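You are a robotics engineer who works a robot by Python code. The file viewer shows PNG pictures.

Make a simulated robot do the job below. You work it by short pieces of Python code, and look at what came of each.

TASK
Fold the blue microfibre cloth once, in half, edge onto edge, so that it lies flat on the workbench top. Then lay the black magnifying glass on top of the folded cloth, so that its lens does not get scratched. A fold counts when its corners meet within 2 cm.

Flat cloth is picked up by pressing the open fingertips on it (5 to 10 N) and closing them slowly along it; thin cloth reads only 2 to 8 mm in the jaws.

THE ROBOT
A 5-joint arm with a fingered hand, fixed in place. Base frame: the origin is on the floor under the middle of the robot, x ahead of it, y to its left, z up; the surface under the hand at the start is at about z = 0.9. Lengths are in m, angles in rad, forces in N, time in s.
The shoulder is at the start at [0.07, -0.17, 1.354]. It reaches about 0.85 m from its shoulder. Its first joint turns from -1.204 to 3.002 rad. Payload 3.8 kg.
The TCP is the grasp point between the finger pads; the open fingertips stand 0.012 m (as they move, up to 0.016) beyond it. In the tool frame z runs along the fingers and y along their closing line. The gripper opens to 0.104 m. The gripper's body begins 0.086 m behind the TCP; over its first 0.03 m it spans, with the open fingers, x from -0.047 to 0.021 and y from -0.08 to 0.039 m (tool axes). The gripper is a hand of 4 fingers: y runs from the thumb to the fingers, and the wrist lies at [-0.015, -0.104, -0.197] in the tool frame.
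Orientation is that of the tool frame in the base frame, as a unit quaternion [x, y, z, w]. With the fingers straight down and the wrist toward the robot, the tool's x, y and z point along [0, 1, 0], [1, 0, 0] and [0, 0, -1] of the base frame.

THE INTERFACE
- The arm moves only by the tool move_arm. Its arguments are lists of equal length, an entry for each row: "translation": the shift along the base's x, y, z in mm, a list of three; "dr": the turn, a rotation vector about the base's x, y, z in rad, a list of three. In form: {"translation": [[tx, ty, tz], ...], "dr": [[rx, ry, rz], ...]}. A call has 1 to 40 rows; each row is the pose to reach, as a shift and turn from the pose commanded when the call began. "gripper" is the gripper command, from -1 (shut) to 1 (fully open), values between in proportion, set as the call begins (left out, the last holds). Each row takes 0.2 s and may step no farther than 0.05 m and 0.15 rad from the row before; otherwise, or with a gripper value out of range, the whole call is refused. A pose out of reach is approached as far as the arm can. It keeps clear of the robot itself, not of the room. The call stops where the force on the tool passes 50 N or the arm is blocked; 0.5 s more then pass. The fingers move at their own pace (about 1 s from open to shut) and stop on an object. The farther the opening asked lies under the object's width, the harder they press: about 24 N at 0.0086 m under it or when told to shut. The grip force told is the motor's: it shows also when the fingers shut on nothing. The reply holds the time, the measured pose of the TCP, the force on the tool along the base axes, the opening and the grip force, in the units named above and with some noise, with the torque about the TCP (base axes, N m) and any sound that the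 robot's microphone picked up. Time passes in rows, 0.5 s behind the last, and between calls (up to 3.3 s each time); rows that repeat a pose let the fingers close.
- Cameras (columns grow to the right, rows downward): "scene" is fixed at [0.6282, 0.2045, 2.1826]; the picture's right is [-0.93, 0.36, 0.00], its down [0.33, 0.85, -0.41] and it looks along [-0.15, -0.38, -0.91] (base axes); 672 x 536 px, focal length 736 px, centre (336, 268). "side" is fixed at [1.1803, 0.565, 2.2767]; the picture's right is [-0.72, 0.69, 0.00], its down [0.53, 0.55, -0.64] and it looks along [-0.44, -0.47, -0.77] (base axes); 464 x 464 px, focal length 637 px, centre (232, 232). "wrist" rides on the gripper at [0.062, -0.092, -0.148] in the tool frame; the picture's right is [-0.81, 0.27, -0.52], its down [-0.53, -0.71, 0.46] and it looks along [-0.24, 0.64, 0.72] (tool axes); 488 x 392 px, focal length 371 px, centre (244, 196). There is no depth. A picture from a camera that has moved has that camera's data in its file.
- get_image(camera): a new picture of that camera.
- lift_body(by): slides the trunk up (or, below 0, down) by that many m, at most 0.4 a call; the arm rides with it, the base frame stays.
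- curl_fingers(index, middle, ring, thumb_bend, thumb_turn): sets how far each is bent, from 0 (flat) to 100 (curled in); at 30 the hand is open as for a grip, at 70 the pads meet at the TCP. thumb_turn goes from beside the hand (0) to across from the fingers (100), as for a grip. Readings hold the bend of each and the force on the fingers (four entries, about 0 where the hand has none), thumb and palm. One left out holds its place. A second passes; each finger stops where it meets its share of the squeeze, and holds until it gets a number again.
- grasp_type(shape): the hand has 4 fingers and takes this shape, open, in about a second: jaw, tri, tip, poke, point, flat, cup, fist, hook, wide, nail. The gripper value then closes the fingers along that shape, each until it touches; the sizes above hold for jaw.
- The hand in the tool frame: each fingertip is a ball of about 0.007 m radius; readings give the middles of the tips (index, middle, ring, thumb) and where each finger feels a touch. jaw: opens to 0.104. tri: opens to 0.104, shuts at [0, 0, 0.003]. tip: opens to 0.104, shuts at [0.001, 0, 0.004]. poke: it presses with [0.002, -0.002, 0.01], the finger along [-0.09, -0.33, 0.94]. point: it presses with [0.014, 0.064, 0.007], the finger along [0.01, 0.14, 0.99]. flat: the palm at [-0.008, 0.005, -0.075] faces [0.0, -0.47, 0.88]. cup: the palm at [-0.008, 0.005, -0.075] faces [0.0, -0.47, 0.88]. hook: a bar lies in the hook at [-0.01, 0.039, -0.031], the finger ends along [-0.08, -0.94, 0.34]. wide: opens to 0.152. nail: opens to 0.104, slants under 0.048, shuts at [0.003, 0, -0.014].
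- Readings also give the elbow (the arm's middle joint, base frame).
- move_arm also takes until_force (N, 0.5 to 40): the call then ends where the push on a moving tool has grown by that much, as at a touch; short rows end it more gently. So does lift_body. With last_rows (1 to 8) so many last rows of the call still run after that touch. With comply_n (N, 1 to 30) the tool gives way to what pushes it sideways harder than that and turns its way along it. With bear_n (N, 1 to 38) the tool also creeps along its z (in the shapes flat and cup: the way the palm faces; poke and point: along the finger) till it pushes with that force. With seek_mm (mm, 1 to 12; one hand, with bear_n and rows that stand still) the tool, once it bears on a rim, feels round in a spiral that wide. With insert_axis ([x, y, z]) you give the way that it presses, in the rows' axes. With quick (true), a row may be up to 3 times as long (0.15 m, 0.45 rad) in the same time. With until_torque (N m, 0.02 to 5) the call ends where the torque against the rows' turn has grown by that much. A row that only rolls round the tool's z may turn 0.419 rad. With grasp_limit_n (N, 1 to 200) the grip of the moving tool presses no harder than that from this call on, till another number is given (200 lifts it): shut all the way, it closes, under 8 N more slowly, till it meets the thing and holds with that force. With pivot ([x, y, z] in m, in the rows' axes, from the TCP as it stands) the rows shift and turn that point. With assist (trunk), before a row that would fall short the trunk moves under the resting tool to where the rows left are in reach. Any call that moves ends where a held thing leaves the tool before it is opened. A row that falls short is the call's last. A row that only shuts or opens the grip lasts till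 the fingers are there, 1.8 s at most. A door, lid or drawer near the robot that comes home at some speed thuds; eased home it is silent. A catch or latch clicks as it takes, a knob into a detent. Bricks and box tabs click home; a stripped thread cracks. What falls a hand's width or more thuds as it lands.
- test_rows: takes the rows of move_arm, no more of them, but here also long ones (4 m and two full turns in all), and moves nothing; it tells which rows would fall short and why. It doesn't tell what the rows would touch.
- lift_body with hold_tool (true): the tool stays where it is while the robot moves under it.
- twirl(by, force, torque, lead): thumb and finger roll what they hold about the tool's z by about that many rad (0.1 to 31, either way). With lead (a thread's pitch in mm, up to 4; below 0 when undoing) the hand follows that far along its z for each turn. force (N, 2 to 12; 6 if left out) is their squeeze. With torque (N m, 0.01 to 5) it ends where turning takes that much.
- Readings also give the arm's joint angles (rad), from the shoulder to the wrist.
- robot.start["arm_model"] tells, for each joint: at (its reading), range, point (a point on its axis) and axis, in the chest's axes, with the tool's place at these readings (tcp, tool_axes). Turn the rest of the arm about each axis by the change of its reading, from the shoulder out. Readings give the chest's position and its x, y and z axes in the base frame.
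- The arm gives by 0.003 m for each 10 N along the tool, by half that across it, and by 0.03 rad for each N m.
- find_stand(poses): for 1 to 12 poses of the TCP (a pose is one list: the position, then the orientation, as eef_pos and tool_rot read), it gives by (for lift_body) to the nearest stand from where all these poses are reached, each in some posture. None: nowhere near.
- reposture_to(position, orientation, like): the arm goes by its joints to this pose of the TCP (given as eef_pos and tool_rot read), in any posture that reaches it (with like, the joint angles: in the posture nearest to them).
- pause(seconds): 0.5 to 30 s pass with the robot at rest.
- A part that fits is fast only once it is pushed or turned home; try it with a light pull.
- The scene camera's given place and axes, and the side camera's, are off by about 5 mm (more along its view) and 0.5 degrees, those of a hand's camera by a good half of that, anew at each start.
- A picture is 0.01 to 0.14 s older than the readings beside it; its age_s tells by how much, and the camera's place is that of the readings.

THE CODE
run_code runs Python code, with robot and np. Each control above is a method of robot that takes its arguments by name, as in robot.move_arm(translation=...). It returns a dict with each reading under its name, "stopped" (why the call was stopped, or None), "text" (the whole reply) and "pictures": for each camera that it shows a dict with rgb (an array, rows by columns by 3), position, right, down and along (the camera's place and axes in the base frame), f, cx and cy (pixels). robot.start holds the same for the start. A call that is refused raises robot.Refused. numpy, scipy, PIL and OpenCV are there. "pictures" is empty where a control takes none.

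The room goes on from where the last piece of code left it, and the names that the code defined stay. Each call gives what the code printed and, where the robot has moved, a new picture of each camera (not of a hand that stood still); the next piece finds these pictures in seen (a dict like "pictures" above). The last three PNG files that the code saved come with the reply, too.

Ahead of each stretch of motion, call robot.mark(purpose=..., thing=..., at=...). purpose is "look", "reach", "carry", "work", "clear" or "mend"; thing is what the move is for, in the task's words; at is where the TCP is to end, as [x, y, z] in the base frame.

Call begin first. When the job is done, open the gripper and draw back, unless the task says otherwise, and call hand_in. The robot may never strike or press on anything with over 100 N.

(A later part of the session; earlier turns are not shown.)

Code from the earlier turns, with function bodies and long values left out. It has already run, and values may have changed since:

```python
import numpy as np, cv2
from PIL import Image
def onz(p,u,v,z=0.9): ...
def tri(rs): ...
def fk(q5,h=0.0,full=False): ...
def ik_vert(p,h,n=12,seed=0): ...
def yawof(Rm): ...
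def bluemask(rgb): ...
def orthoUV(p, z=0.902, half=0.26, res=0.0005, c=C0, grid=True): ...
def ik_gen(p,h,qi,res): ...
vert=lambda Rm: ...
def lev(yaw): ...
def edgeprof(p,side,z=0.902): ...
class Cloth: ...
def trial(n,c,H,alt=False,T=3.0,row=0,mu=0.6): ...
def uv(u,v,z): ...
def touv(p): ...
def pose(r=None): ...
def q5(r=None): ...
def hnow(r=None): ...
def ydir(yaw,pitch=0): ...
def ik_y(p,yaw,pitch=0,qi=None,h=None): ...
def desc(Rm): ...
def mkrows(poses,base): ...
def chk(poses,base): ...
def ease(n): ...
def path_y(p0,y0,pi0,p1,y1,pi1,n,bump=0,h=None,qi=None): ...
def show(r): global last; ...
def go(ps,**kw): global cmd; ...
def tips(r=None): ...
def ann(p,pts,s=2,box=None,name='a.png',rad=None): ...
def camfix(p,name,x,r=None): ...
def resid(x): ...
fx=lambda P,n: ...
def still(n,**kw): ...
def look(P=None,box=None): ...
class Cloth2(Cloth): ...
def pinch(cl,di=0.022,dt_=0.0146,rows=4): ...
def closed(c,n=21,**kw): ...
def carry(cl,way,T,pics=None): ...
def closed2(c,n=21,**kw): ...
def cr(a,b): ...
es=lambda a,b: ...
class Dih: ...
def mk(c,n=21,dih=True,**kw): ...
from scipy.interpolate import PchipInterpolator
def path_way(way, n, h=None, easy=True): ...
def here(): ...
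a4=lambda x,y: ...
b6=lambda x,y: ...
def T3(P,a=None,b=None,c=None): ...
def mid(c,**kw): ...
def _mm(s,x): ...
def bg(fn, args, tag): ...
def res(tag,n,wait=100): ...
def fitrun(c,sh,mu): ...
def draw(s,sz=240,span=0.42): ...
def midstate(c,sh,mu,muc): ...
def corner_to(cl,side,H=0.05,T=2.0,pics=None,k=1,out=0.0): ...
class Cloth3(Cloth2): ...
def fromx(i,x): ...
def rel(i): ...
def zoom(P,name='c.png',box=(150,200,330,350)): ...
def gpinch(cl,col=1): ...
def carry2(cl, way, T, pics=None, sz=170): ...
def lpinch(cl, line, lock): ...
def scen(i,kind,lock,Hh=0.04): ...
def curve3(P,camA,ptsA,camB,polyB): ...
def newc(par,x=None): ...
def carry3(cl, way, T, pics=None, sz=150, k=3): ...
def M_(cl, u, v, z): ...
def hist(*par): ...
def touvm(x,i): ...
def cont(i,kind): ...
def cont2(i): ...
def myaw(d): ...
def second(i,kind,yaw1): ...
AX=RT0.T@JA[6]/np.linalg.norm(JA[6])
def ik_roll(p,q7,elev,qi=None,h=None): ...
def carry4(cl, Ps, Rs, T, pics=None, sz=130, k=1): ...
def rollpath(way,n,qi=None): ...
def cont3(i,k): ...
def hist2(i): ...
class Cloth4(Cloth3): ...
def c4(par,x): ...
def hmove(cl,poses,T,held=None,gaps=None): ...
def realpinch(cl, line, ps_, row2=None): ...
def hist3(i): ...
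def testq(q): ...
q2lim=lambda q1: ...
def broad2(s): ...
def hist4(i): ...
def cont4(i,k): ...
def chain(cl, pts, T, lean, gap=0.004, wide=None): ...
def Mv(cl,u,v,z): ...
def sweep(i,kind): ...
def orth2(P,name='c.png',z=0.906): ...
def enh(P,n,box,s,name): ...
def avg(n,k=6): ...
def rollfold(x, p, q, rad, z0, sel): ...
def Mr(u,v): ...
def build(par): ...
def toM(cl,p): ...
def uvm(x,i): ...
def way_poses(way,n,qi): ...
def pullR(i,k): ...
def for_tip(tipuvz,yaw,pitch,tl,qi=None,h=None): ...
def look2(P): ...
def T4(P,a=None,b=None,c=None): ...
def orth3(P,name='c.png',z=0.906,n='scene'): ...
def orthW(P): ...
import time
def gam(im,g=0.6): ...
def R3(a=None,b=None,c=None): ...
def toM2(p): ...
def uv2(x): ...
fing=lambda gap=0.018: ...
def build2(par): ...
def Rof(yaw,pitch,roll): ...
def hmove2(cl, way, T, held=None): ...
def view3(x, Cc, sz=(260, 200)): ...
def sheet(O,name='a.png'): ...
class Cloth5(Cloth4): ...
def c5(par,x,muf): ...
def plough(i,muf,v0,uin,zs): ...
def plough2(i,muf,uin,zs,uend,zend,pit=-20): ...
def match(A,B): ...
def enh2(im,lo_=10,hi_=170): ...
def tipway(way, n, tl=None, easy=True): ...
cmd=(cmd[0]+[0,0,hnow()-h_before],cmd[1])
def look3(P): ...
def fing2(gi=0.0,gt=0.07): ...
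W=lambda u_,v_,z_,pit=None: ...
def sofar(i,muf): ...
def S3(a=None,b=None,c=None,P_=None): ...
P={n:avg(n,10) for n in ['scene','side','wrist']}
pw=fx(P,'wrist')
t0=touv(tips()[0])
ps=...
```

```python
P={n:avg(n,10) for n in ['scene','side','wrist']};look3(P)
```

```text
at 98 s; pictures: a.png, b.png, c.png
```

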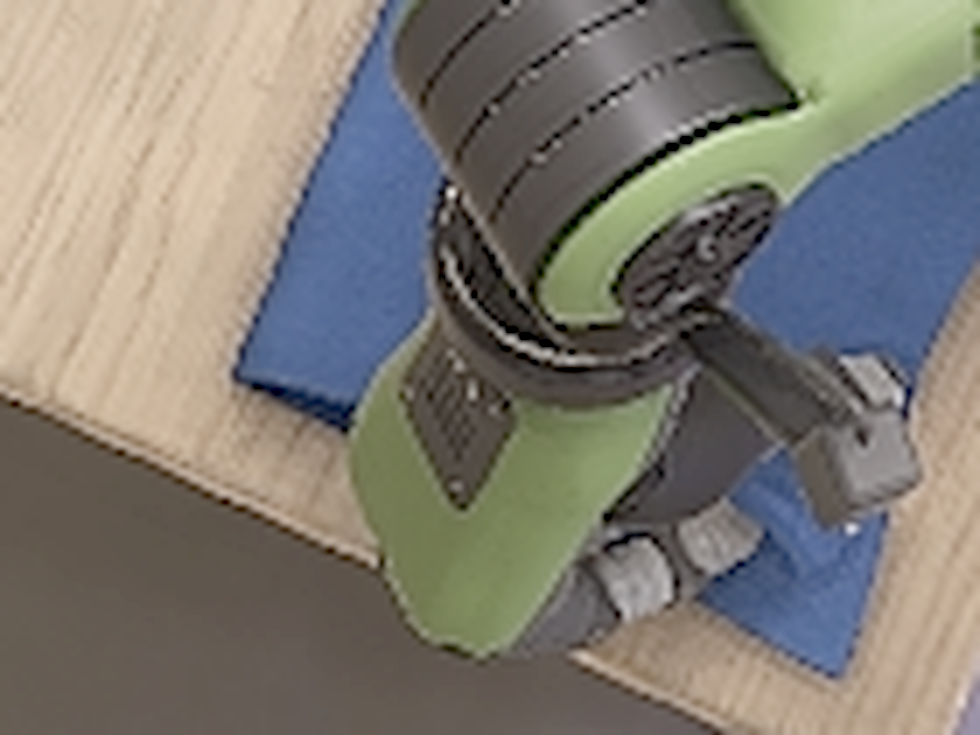

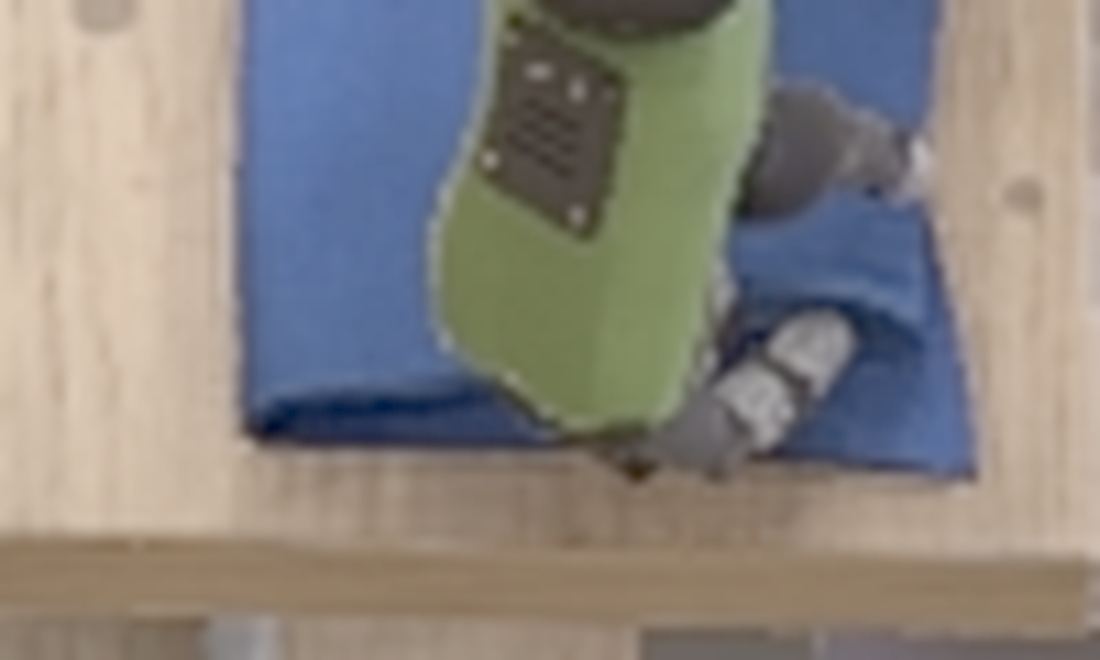

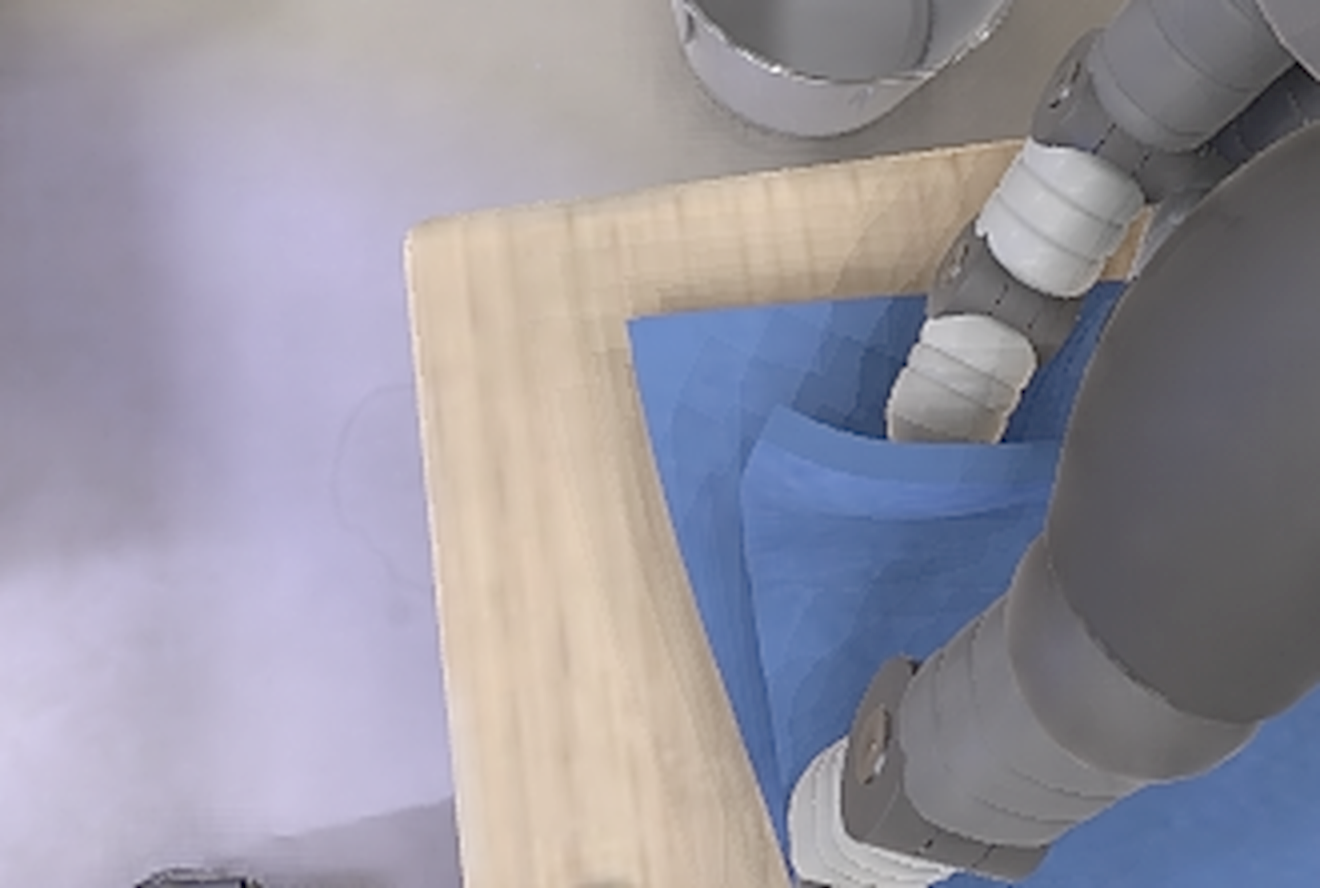

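```python
P={n:avg(n,20) for n in ['scene','side','wrist']}
Image.fromarray(enh2(ann(fx(P,'side'),[],26,(235,335,265,362),None),20,150)).save('a.png')
Image.fromarray(enh2(ann(fx(P,'scene'),[],22,(290,485,325,522),None),20,150)).save('b.png')
print('F inner',S3(None,(925,335),(778,403)),'F outer',S3(None,(925,315),(755,440)))
print('rim',S3(None,(830,295),(950,460)))
pw=fx(P,'wrist')
for c_ in [(742,490),(748,580),(760,680),(780,800)]: print('top edge',touv(onz(pw,c_[0]/4,170+c_[1]/4,0.912)))
print('L',touv(onz(pw,628/4,170+321/4,0.903)))
```

```text
F inner (array([ 0.1721, -0.1607,  0.939 ]), [0.0024, 0.0024]) F outer (array([ 0.1685, -0.1622,  0.9406]), [0.0008, 0.0008])
rim (array([ 0.163 , -0.1418,  0.9392]), [0.0008, 0.0008])
top edge [ 0.1622 -0.1624  0.912 ]
top edge [ 0.1516 -0.163   0.912 ]
top edge [ 0.14   -0.1632  0.912 ]
top edge [ 0.1263 -0.1627  0.912 ]
L [ 0.1853 -0.1736  0.903 ]
at 98 s; pictures: a.png, b.png
```

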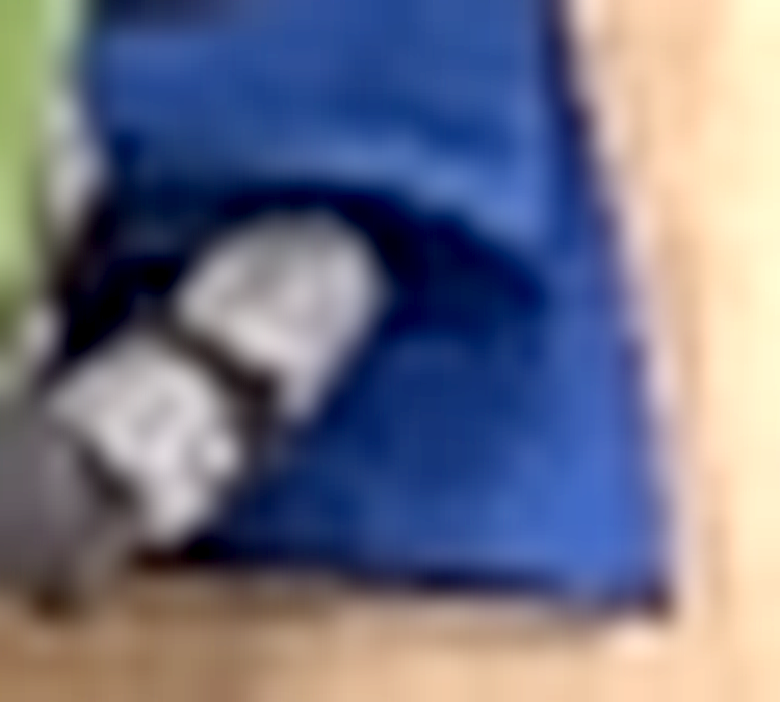

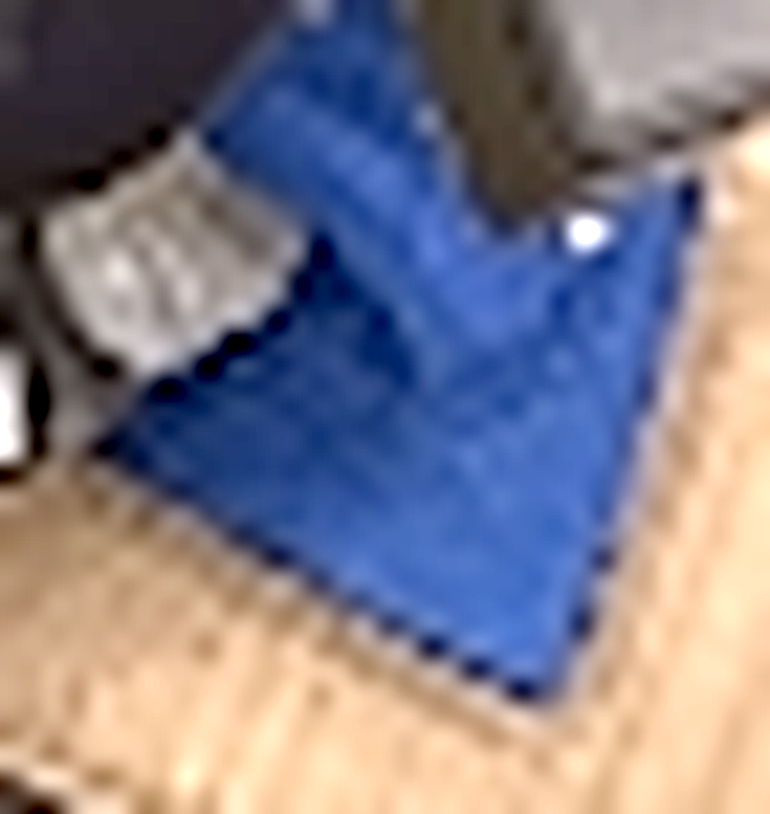

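```python
t0=touv(tips()[0])
ps=tipway([(t0[0]+0.012,t0[1]-0.005,0.9195,12,-24.5),(0.198,t0[1]-0.010,0.9195,12,-24),(0.205,t0[1]-0.008,0.937,12,-23)],7)
robot.mark(purpose='clear',thing='blue microfibre cloth',at=ps[-1][0].tolist())
go(ps)
P={n:avg(n,10) for n in ['scene','side','wrist']};look3(P)
```

```text
[ 0.1719 -0.1402  0.9231] yaw 12.0 pitch -24.5 roll 11.7 [ 0.88 -0.26  0.74 -1.41  0.08] 0.06 thumb [ 0.128  -0.1579  0.9321]
   [ 0.1781 -0.1426  0.9197] yaw 12.0 pitch -24.5 roll 11.7 [ 0.9  -0.27  0.67 -1.37  0.09] 0.05 thumb [ 0.1342 -0.1604  0.9286]
   [ 0.1869 -0.1456  0.9195] yaw 12.0 pitch -24.4 roll 11.7 [ 0.94 -0.28  0.59 -1.32  0.1 ] 0.05 thumb [ 0.143  -0.1633  0.9283]
   [ 0.1963 -0.1481  0.9195] yaw 12.0 pitch -24.1 roll 11.4 [ 1.   -0.29  0.48 -1.26  0.12] 0.04 thumb [ 0.1523 -0.1658  0.9281]
   [ 0.2012 -0.1482  0.922 ] yaw 12.0 pitch -23.7 roll 11.2 [ 1.03 -0.29  0.43 -1.23  0.12] 0.03 thumb [ 0.1572 -0.1659  0.9304]
   [ 0.2041 -0.1474  0.93  ] yaw 12.0 pitch -23.3 roll 11.4 [ 1.02 -0.3   0.46 -1.25  0.13] 0.03 thumb [ 0.16   -0.1652  0.938 ]
   [ 0.205  -0.1463  0.937 ] yaw 12.0 pitch -23.0 roll 11.6 [ 1.01 -0.3   0.51 -1.28  0.13] 0.03 thumb [ 0.1609 -0.1641  0.9447]
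(np.float64(0.009736535033903404), 0.007636857751450248) every row is in reach
t 99.8 stop None uvz [ 0.2056 -0.1414  0.9294] yaw 11.7 pitch -23.2 roll 11.7 F [-0.2, 0.1, -0.1] T [0.01, 0.0, -0.01] w 0.0463 ff 0.0 [0.1, 0.1, 0.0, 0.0, 0.0, 0.0] bend [76.0, 93.0, 95.0, 27.0, 100.0]
  tips uvz [[0.2054, -0.1454, 0.9381], [0.2065, -0.1186, 0.9719], [0.1966, -0.1045, 0.978], [0.1507, -0.1685, 0.9554]]
at 100 s; pictures: scene, wrist, side, a.png, b.png, c.png
```

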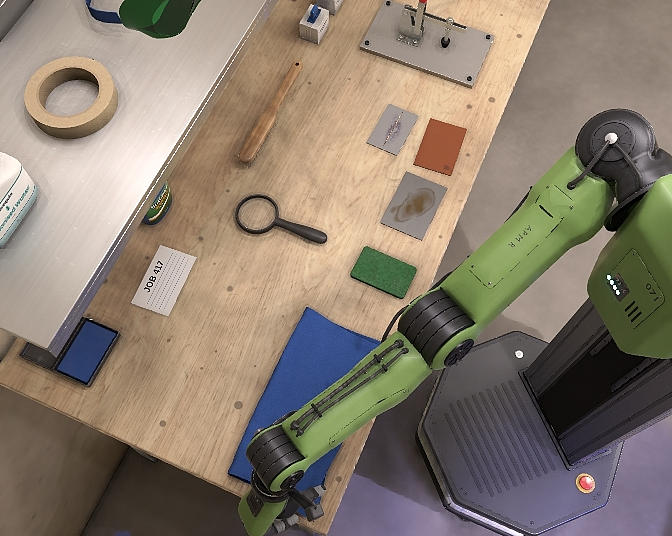

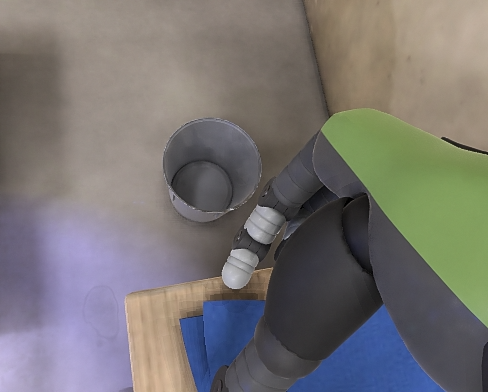

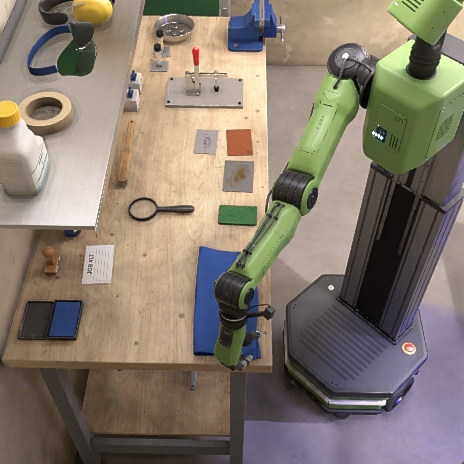

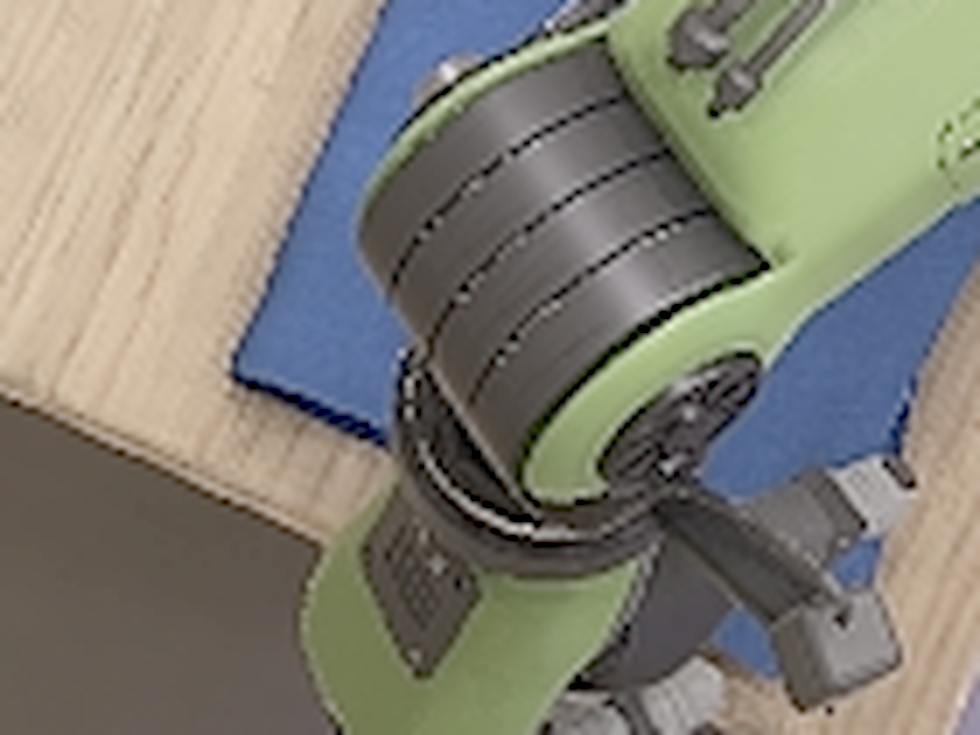

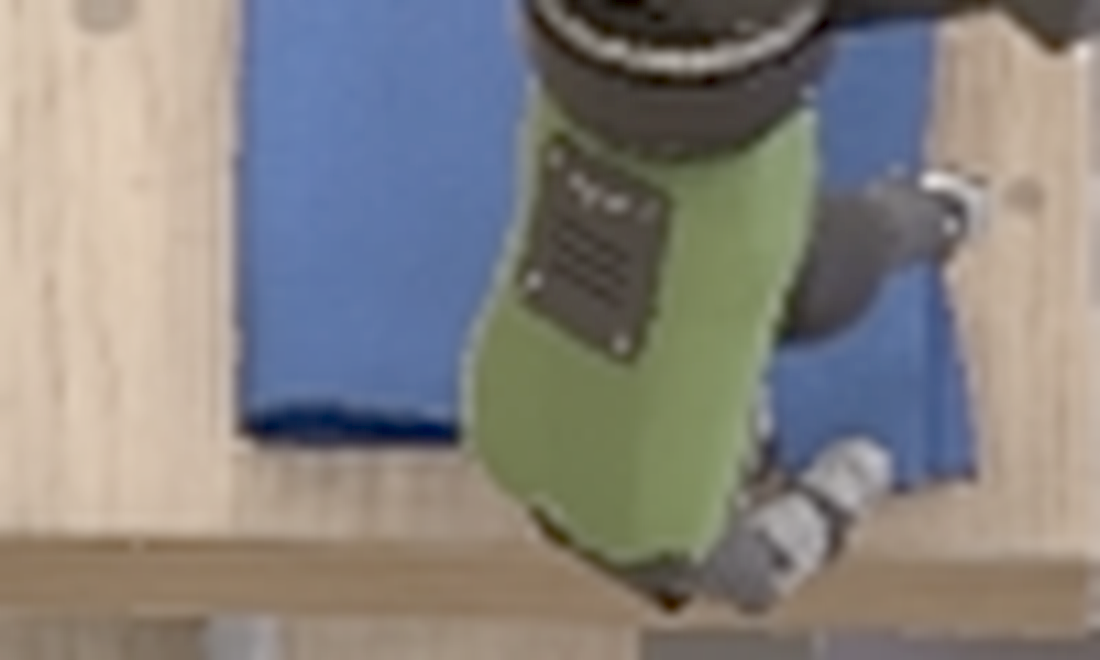

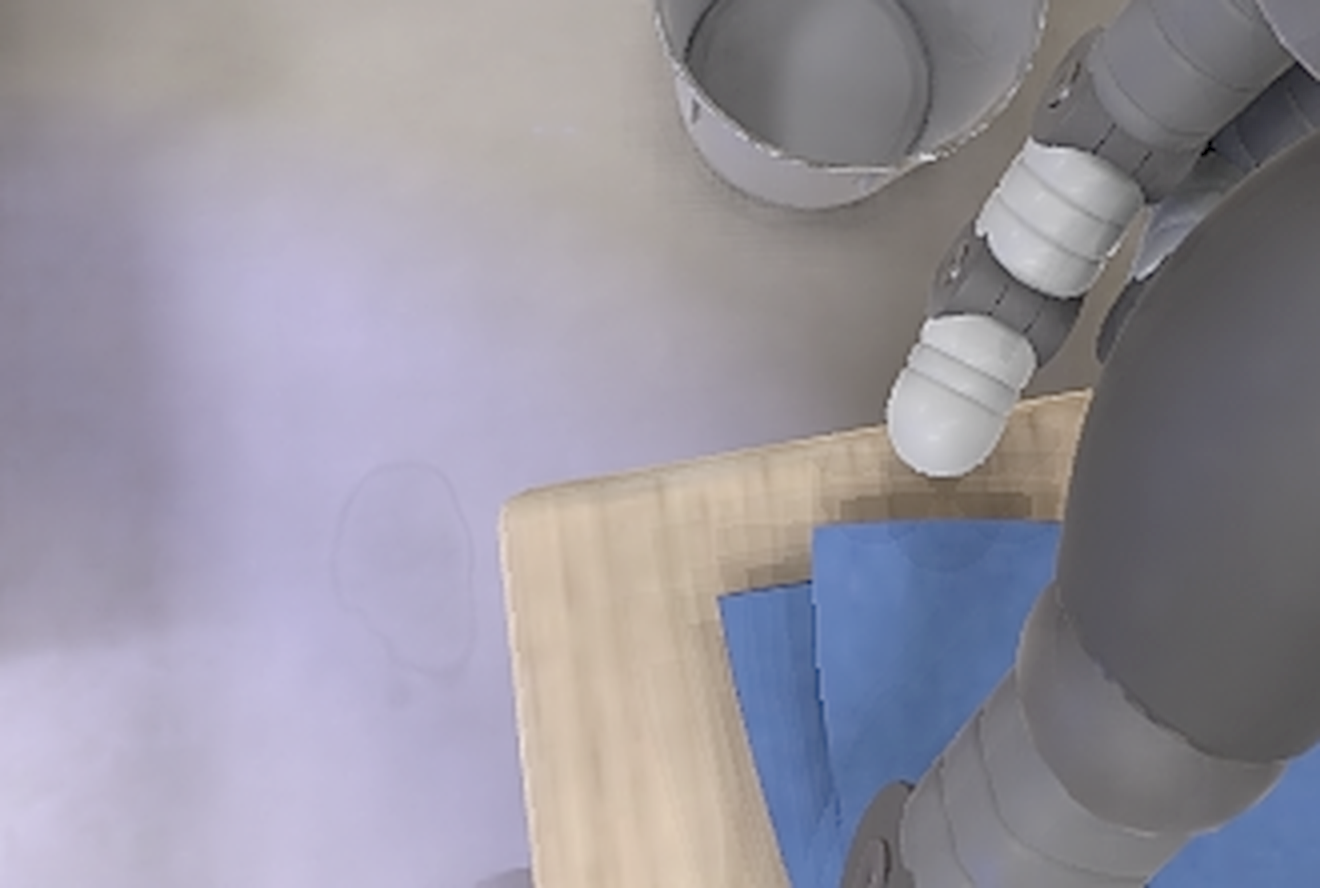

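```python
pw=fx(P,'wrist')
Lw=touv(onz(pw,719/4,170+596/4,0.9035));print('L',Lw,S3(None,(976,480),(719,596)))
for z in [0.906,0.909,0.912]:
    Fw=touv(onz(pw,814/4,170+526/4,z));print('F',Fw,'gap',np.linalg.norm(Fw-Lw),np.linalg.norm((Fw-Lw)[:2]))
print(S3(None,(925,488),(814,526)))
orth3(P,'a.png',0.906,'scene');orth3(P,'b.png',0.906,'side')
```

```text
L [ 0.1858 -0.1744  0.9035] (array([ 0.1855, -0.1749,  0.8993]), [0.0006, 0.0006])
F [ 0.1926 -0.161   0.906 ] gap 0.015218010506211641 0.015011257234727796
F [ 0.1928 -0.1613  0.909 ] gap 0.015840501230965018 0.014855015289396492
F [ 0.193  -0.1615  0.912 ] gap 0.01698453394174557 0.014704570487379299
(array([ 0.1932, -0.1626,  0.9099]), [0.0013, 0.0013])
at 100 s; pictures: a.png, b.png
```

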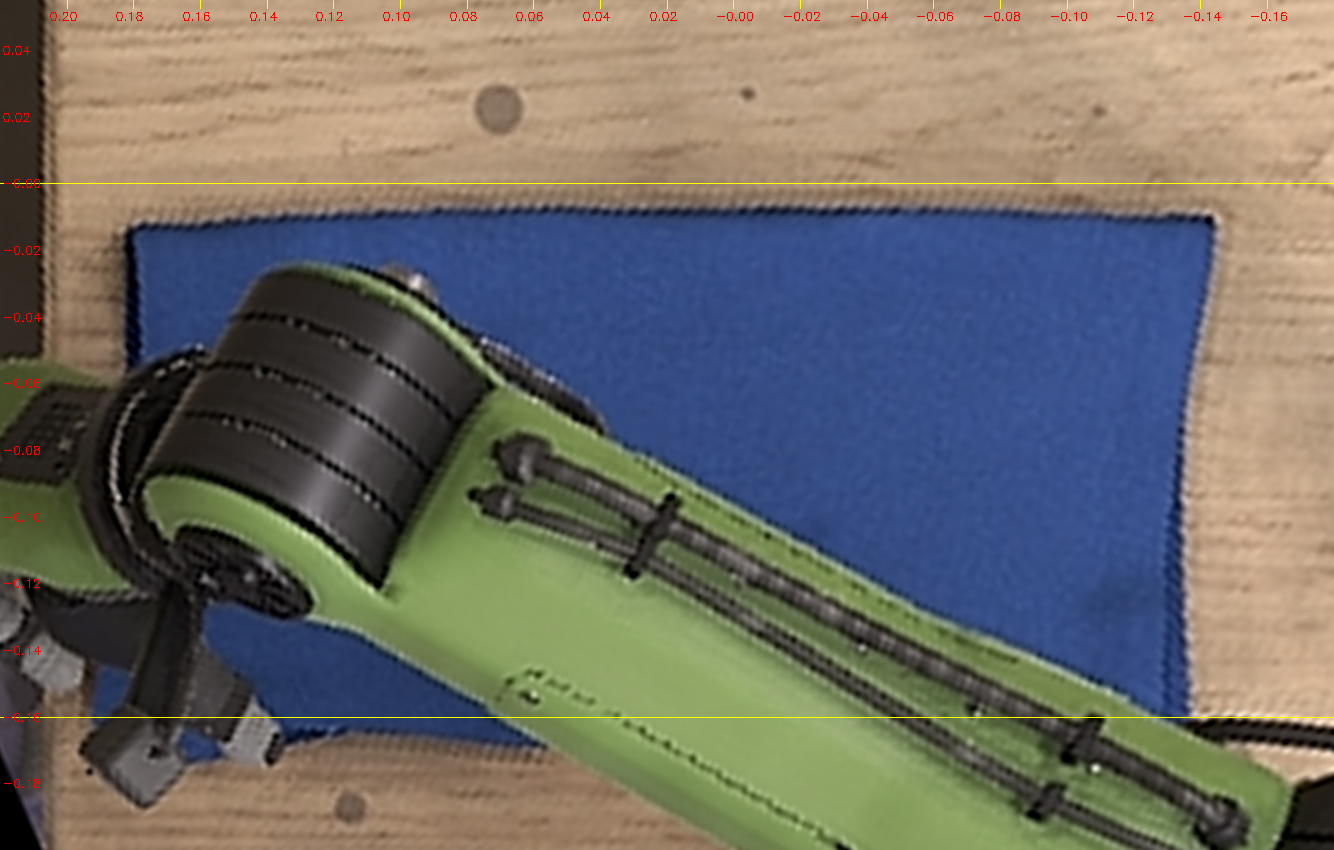

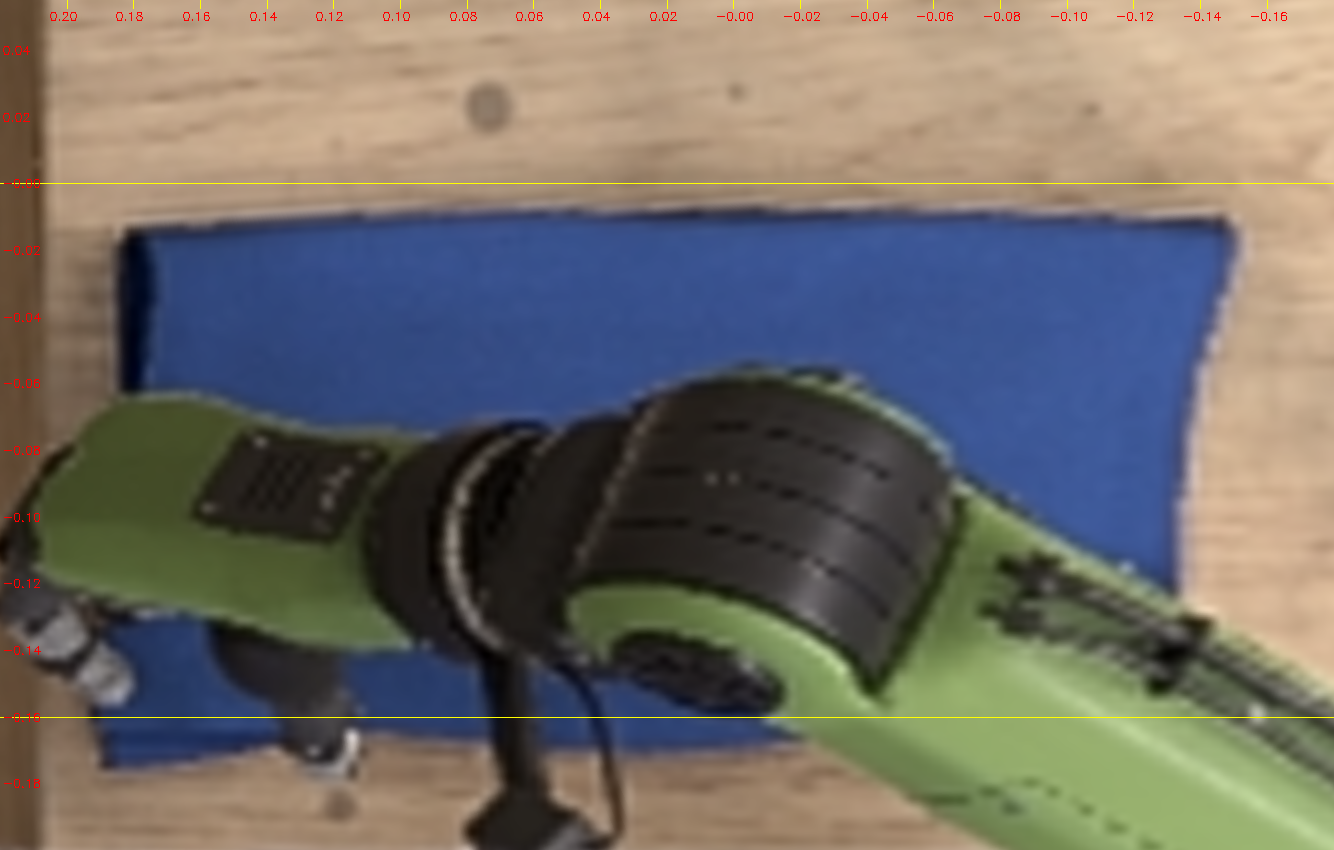

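```python
P={n:avg(n,24) for n in ['scene','side']};PM=P
ann(fx(P,'scene'),[],10,(225,185,340,255),'a.png');ann(fx(P,'side'),[],14,(120,188,202,228),'b.png')
cm=uv(-0.28,0.09,0.9)
def orthM(n,z,name=None,P_=None):
    im=orthoUV(fx(P_ or P,n),z,0.125,0.00025,c=cm,grid=False)[:,250:750].copy()
    for t in np.arange(-0.02,0.21,0.02):
        r_=int(round((0.215-t)/0.00025));cv2.line(im,(0,r_),(14,r_),(255,255,0),1);cv2.putText(im,'%.2f'%t,(16,r_+4),0,0.4,(255,0,0),1)
    for t in np.arange(-0.34,-0.21,0.02):
        c_=int(round((-0.155-t)/0.00025))-250;cv2.line(im,(c_,0),(c_,10),(255,255,0),1);cv2.putText(im,'%.2f'%t,(c_-20,22),0,0.4,(255,0,0),1)
    return im
Image.fromarray(np.hstack([orthM('scene',0.911),orthM('side',0.911)])).save('c.png')
```

```text
at 100 s; pictures: a.png, b.png, c.png
```

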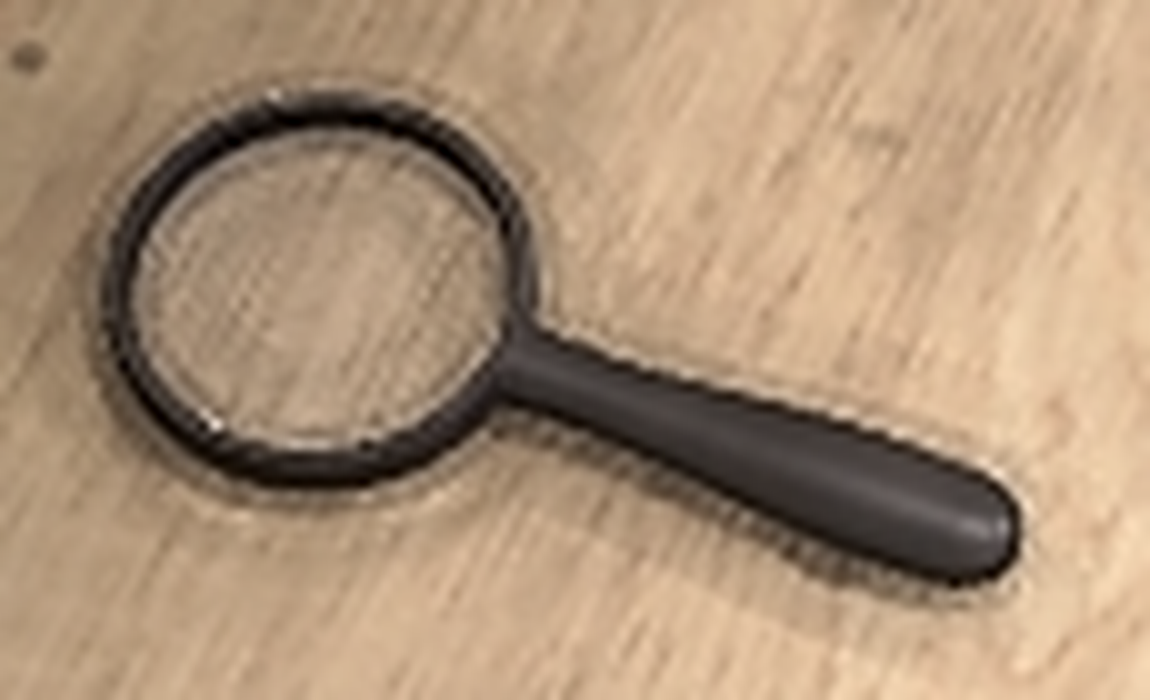

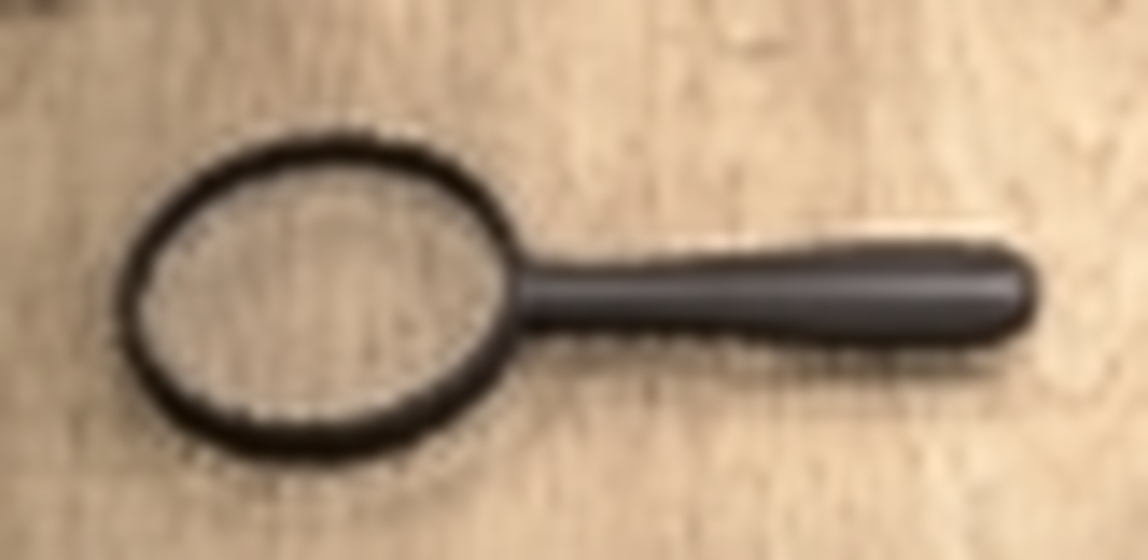

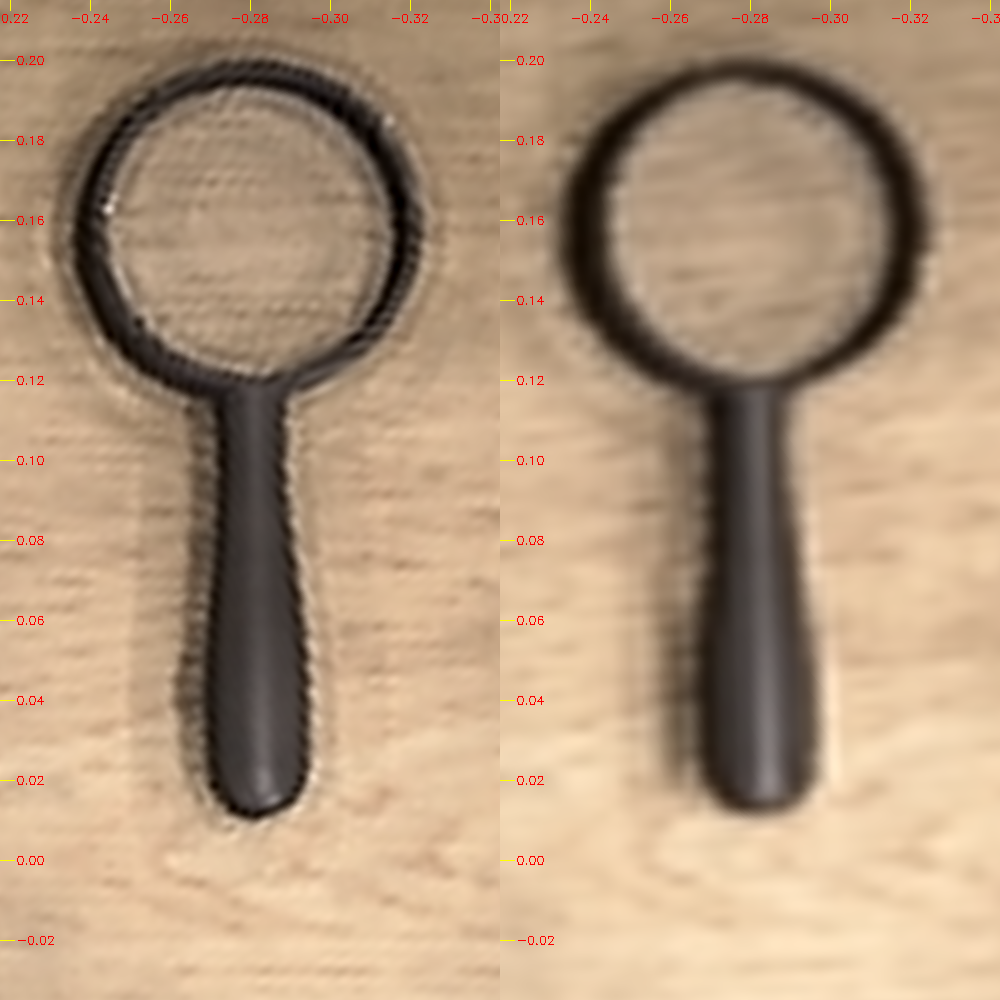

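```python
rng=np.random.default_rng(0)
def sols(p,yaw,pitch,h,n=14):
    out=[]
    for k in range(n):
        qi=rng.uniform([-1.1,-0.3,0.1,-2,-3],[2.5,2.3,2.4,2,3]);q,Rm,e=ik_y(p,yaw,pitch,qi,h)
        if e<1e-4 and Rm[2,2]<-0.35 and not any(np.abs(q-o[0]).max()<0.05 for o in out): out.append((q,Rm))
    return out
pg=uv(-0.281,0.09,0.915)
t=time.time()
for h in [0.1,0,-0.1,-0.2]:
    for yaw in [45,30,15,-135,-120,-105]:
        for q,Rm in sols(pg,yaw,0,h,10):
            el=fk(q,h,True)[2];print(h,desc(Rm),np.round(q,2),'elbow',touv(el[2]),'wrist',touv(el[3]))
print(time.time()-t)
```

```text
0.1 yaw 45.0 pitch -0.0 roll -63.3 [-0.24  0.54  1.31  0.1  -0.71] elbow [-0.5176 -0.285   1.1636] wrist [-0.3854 -0.0794  1.017 ]
0.1 yaw 30.0 pitch -0.0 roll -48.3 [-0.2   0.54  1.47 -0.33 -0.44] elbow [-0.5107 -0.2772  1.1628] wrist [-0.3464 -0.0696  1.0574]
0.1 yaw 15.0 pitch -0.0 roll -37.4 [-0.13  0.53  1.5  -0.6  -0.2 ] elbow [-0.4932 -0.266   1.1589] wrist [-0.3175 -0.0557  1.0807]
0 yaw 45.0 pitch -0.0 roll -57.8 [-0.39  0.82  1.75 -0.25 -0.36] elbow [-0.5854 -0.2478  1.1289] wrist [-0.3854 -0.0688  1.0328]
0 yaw 30.0 pitch -0.0 roll -49.8 [-0.3   0.75  1.83 -0.6  -0.24] elbow [-0.5628 -0.2493  1.1081] wrist [-0.3454 -0.0733  1.0536]
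0 yaw 15.0 pitch 0.0 roll -41.9 [-0.19  0.68  1.85 -0.88 -0.11] elbow [-0.5327 -0.2451  1.0889] wrist [-0.3112 -0.0667  1.0717]
-0.1 yaw 45.0 pitch -0.0 roll -6.3 [-0.85  1.97  1.57  0.41  1.29] elbow [-0.5032 -0.0752  1.3183] wrist [-0.3855  0.0832  1.1126]
-0.1 yaw 30.0 pitch -0.0 roll -52.6 [-0.39  1.08  2.09 -0.81  0.06] elbow [-0.6011 -0.1925  1.0936] wrist [-0.3437 -0.0796  1.0465]
-0.1 yaw 30.0 pitch 0.0 roll 2.2 [-0.86  1.97  1.56  0.38  1.58] elbow [-0.5033 -0.0751  1.3173] wrist [-0.3877  0.0846  1.1115]
-0.1 yaw 15.0 pitch -0.0 roll -48.9 [-0.19  0.85  2.1  -1.14 -0.05] elbow [-0.5552 -0.2101  1.027 ] wrist [-0.302  -0.0825  1.0558]
-0.1 yaw 15.0 pitch 0.0 roll 10.6 [-0.85  1.93  1.56  0.33  1.84] elbow [-0.5137 -0.0786  1.3107] wrist [-0.3969  0.0818  1.1061]
-0.2 yaw 45.0 pitch -0.0 roll 15.0 [-0.81  2.1   1.26  1.03  1.64] elbow [-0.4724 -0.0714  1.2503] wrist [-0.3855  0.1556  1.1015]
-0.2 yaw 30.0 pitch 0.0 roll 22.6 [-0.77  2.02  1.29  0.96  1.89] elbow [-0.4941 -0.0767  1.2404] wrist [-0.405   0.1494  1.0914]
-0.2 yaw 15.0 pitch -0.0 roll -58.6 [-0.1   0.98  2.29 -1.37 -0.08] elbow [-0.5581 -0.1741  0.9621] wrist [-0.2912 -0.1012  1.0306]
-0.2 yaw 15.0 pitch 0.0 roll 32.1 [-0.71  1.92  1.32  0.9   2.12] elbow [-0.5227 -0.0856  1.2223] wrist [-0.4302  0.1396  1.074 ]
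9.05301570892334
at 100 s; pictures: none, as the robot has not moved
```

```python
def upright(p,h,qi=None,roll=0,pitch=0):
    qi=np.array([0.3,0.45,1.4,-1.0,0.2]) if qi is None else qi
    q,e=ik_gen(np.array(p),h,qi,lambda Rm:np.r_[Rm[2,1]-np.sin(np.radians(pitch)),Rm[2,0]-np.sin(np.radians(roll))*np.cos(np.radians(pitch)),0]);return q,fk(q,h)[1],e
pr_=uv(-0.2795,0.158,0.912)
for h in [-0.021,-0.06,-0.09,-0.12]:
    for z in [0.912,0.95]:
        q,Rm,e=upright(uv(-0.2795,0.158,z),h);el=fk(q,h,True)[2];print(h,z,desc(Rm),np.round(q,2),'%.4f'%e,'elbow',touv(el[2]),'wrist',touv(el[3]))
for h in [-0.021,-0.09]:
    for u_,v_ in [(0.03,-0.085),(0.06,-0.085),(0.08,-0.085)]:
        q,Rm,e=upright(uv(u_,v_,0.92),h,np.array([0.3,-0.1,1.4,-1,0]));el=fk(q,h,True)[2];print(h,u_,desc(Rm),np.round(q,2),'%.4f'%e,'marg %.2f'%(q[1]-q2lim(q[0])),'elbow',touv(el[2]))
print(q5(),np.degrees(np.arcsin(-(pose()[1]@AX)[2])))
```

```text
-0.021 0.912 yaw -69.9 pitch 0.0 roll -0.0 [ 0.3   0.6   1.46 -1.5   1.11] 0.0000 elbow [-0.4232 -0.1658  1.0742] wrist [-0.249   0.057   1.1092]
-0.021 0.95 yaw -74.1 pitch 0.0 roll -0.0 [ 0.35  0.62  1.52 -1.64  1.14] 0.0000 elbow [-0.4196 -0.1541  1.0837] wrist [-0.2418  0.0594  1.1472]
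-0.06 0.912 yaw -74.2 pitch 0.0 roll -0.0 [ 0.35  0.62  1.52 -1.65  1.14] 0.0000 elbow [-0.4195 -0.1537  1.0449] wrist [-0.2416  0.0595  1.1092]
-0.06 0.95 yaw -77.3 pitch 0.0 roll -0.0 [ 0.41  0.64  1.57 -1.77  1.15] 0.0000 elbow [-0.4144 -0.1411  1.056 ] wrist [-0.2362  0.0618  1.1472]
-0.09 0.912 yaw -76.8 pitch 0.0 roll -0.0 [ 0.4   0.64  1.56 -1.75  1.15] 0.0000 elbow [-0.4156 -0.1438  1.0235] wrist [-0.2372  0.0613  1.1092]
-0.09 0.95 yaw -79.1 pitch 0.0 roll -0.0 [ 0.46  0.66  1.6  -1.86  1.14] 0.0000 elbow [-0.4098 -0.131   1.0357] wrist [-0.2333  0.0631  1.1472]
-0.12 0.912 yaw -78.7 pitch 0.0 roll -0.0 [ 0.45  0.65  1.6  -1.84  1.15] 0.0000 elbow [-0.4111 -0.1337  1.003 ] wrist [-0.234   0.0628  1.1092]
-0.12 0.95 yaw -80.0 pitch 0.0 roll -0.0 [ 0.51  0.67  1.63 -1.94  1.12] 0.0000 elbow [-0.405  -0.1208  1.0165] wrist [-0.2317  0.0639  1.1472]
-0.021 0.03 yaw 10.6 pitch -0.0 roll -0.0 [ 0.28 -0.12  1.75 -1.4  -0.19] 0.0000 marg 0.05 elbow [-0.2515 -0.3223  1.0171]
-0.021 0.06 yaw 14.0 pitch -0.0 roll -0.0 [ 0.35 -0.15  1.65 -1.37 -0.24] 0.0000 marg 0.03 elbow [-0.2293 -0.3164  1.0273]
-0.021 0.08 yaw 16.1 pitch -0.0 roll 0.0 [ 0.39 -0.17  1.57 -1.34 -0.27] 0.0000 marg 0.02 elbow [-0.2152 -0.3118  1.035 ]
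-0.09 0.03 yaw 11.7 pitch -0.0 roll -0.0 [ 0.38 -0.13  1.88 -1.62 -0.2 ] 0.0000 marg 0.07 elbow [-0.229  -0.3037  0.9613]
-0.09 0.06 yaw 15.3 pitch -0.0 roll -0.0 [ 0.44 -0.16  1.77 -1.58 -0.25] 0.0000 marg 0.04 elbow [-0.2085 -0.3005  0.9724]
-0.09 0.08 yaw 17.5 pitch -0.0 roll -0.0 [ 0.48 -0.18  1.7  -1.55 -0.27] 0.0000 marg 0.03 elbow [-0.1955 -0.2977  0.9806]
[ 1.021 -0.298  0.478 -1.262  0.133] 72.90681676511255
at 100 s; pictures: none, as the robot has not moved
```

```python
qh,Rh,e=upright(uv(-0.2795,0.158,0.975),hnow(),roll=0);print(desc(Rh),qh,np.degrees(np.arcsin(-(Rh@AX)[2])))
eh=np.degrees(np.arcsin(-(Rh@AX)[2]))
def rollpath2(way,n):
    way=np.array(way,float);d=np.r_[0,np.cumsum(np.linalg.norm(np.diff(way[:,:3],axis=0),axis=1))];f=PchipInterpolator(d/d[-1],way);q=q5();out=[];Q=[]
    for t in ease(n):
        w=f(t);p=uv(*w[:3]);q,Rm,e=ik_roll(p,w[3],w[4],q);assert e<1e-3,(t,e);out.append((p,Rm));Q.append(q)
    return out,Q
c0=touv(cmd[0]);e0=np.degrees(np.arcsin(-(cmd[1]@AX)[2]))
way=[(*c0,q5()[4],e0),(0.185,-0.128,0.975,0.11,70),(0.05,-0.045,1.01,0.25,60),(-0.2,0.11,1.01,0.98,54),(-0.2795,0.158,0.975,qh[4],eh)]
ps,Q=rollpath2(way,18);print(chk(ps,cmd))
for (p,Rm),q in zip(ps,Q): print(touv(p),desc(Rm),np.round(q,2),'%.2f'%(q[1]-q2lim(q[0])),'wrist',touv(fk(q,hnow(),True)[2][3]))
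print(robot.test_rows(**mkrows(ps,cmd))['text'])
```

```text
yaw -76.3 pitch 0.0 roll -0.0 [ 0.3867  0.635   1.5558 -1.7257  1.1504] 53.00171047010124
(np.float64(0.042417162211208954), 0.13896938198056086)
[ 0.1975 -0.1359  0.9527] yaw 11.7 pitch -22.1 roll 12.3 [ 0.95 -0.29  0.71 -1.4   0.12] 0.03 wrist [ 0.1451 -0.1024  1.1675]
[ 0.1872 -0.1294  0.9729] yaw 11.1 pitch -20.6 roll 12.7 [ 0.89 -0.28  0.89 -1.5   0.11] 0.04 wrist [ 0.1292 -0.0987  1.1866]
[ 0.1707 -0.1191  0.9839] yaw 9.0 pitch -18.7 roll 12.9 [ 0.83 -0.26  1.06 -1.57  0.11] 0.04 wrist [ 0.1051 -0.0943  1.1963]
[ 0.1459 -0.1038  0.9942] yaw 5.4 pitch -16.0 roll 12.8 [ 0.75 -0.23  1.25 -1.63  0.13] 0.06 wrist [ 0.0716 -0.0896  1.2047]
[ 0.114  -0.0843  1.0028] yaw 0.5 pitch -13.1 roll 12.3 [ 0.68 -0.18  1.43 -1.67  0.17] 0.09 wrist [ 0.0324 -0.0853  1.211 ]
[ 0.0783 -0.0624  1.0085] yaw -5.0 pitch -10.2 roll 11.2 [ 0.61 -0.12  1.58 -1.7   0.21] 0.14 wrist [-0.0067 -0.0812  1.2145]
[ 0.0431 -0.0407  1.01  ] yaw -10.3 pitch -8.1 roll 9.7 [ 0.56 -0.05  1.68 -1.72  0.26] 0.19 wrist [-0.04   -0.0763  1.2146]
[ 0.0081 -0.0191  1.01  ] yaw -16.3 pitch -6.5 roll 8.4 [ 0.52  0.03  1.76 -1.73  0.33] 0.26 wrist [-0.0695 -0.0701  1.2134]
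[-0.0277  0.0033  1.01  ] yaw -23.4 pitch -5.2 roll 7.4 [ 0.48  0.12  1.81 -1.73  0.43] 0.34 wrist [-0.097  -0.0623  1.2123]
[-0.0637  0.0257  1.01  ] yaw -31.1 pitch -4.1 roll 6.6 [ 0.45  0.2   1.84 -1.75  0.55] 0.42 wrist [-0.122  -0.0528  1.2111]
[-0.0992  0.0477  1.01  ] yaw -39.0 pitch -3.2 roll 6.0 [ 0.43  0.29  1.85 -1.76  0.67] 0.50 wrist [-0.1441 -0.0414  1.2101]
[-0.1333  0.0689  1.01  ] yaw -46.8 pitch -2.5 roll 5.3 [ 0.41  0.37  1.85 -1.77  0.78] 0.57 wrist [-0.1633 -0.028   1.2093]
[-0.1654  0.0888  1.01  ] yaw -54.1 pitch -1.8 roll 4.4 [ 0.4   0.45  1.82 -1.79  0.89] 0.64 wrist [-0.1797 -0.013   1.2086]
[-0.1951  0.107   1.01  ] yaw -60.6 pitch -1.2 roll 3.4 [ 0.4   0.51  1.79 -1.8   0.97] 0.71 wrist [-0.1939  0.0032  1.2081]
[-0.2216  0.1231  1.0061] yaw -65.9 pitch -0.7 roll 2.3 [ 0.4   0.56  1.74 -1.8   1.03] 0.75 wrist [-0.2065  0.0198  1.2039]
[-0.2447  0.1371  0.9955] yaw -70.2 pitch -0.4 roll 1.3 [ 0.39  0.59  1.67 -1.78  1.08] 0.79 wrist [-0.2184  0.0355  1.193 ]
[-0.2641  0.1488  0.9841] yaw -73.6 pitch -0.2 roll 0.5 [ 0.39  0.62  1.61 -1.75  1.12] 0.81 wrist [-0.2291  0.0495  1.1814]
[-0.2795  0.158   0.975 ] yaw -76.3 pitch 0.0 roll -0.0 [ 0.39  0.63  1.56 -1.73  1.15] 0.83 wrist [-0.238   0.061   1.1722]
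every row is in reach
fingertips at the last pose, as now bent (base frame): [[0.514, -0.48, 0.978], [0.501, -0.485, 1.019], [0.484, -0.486, 1.027], [0.487, -0.425, 0.974]]
at 100 s; pictures: scene, wrist, side
```

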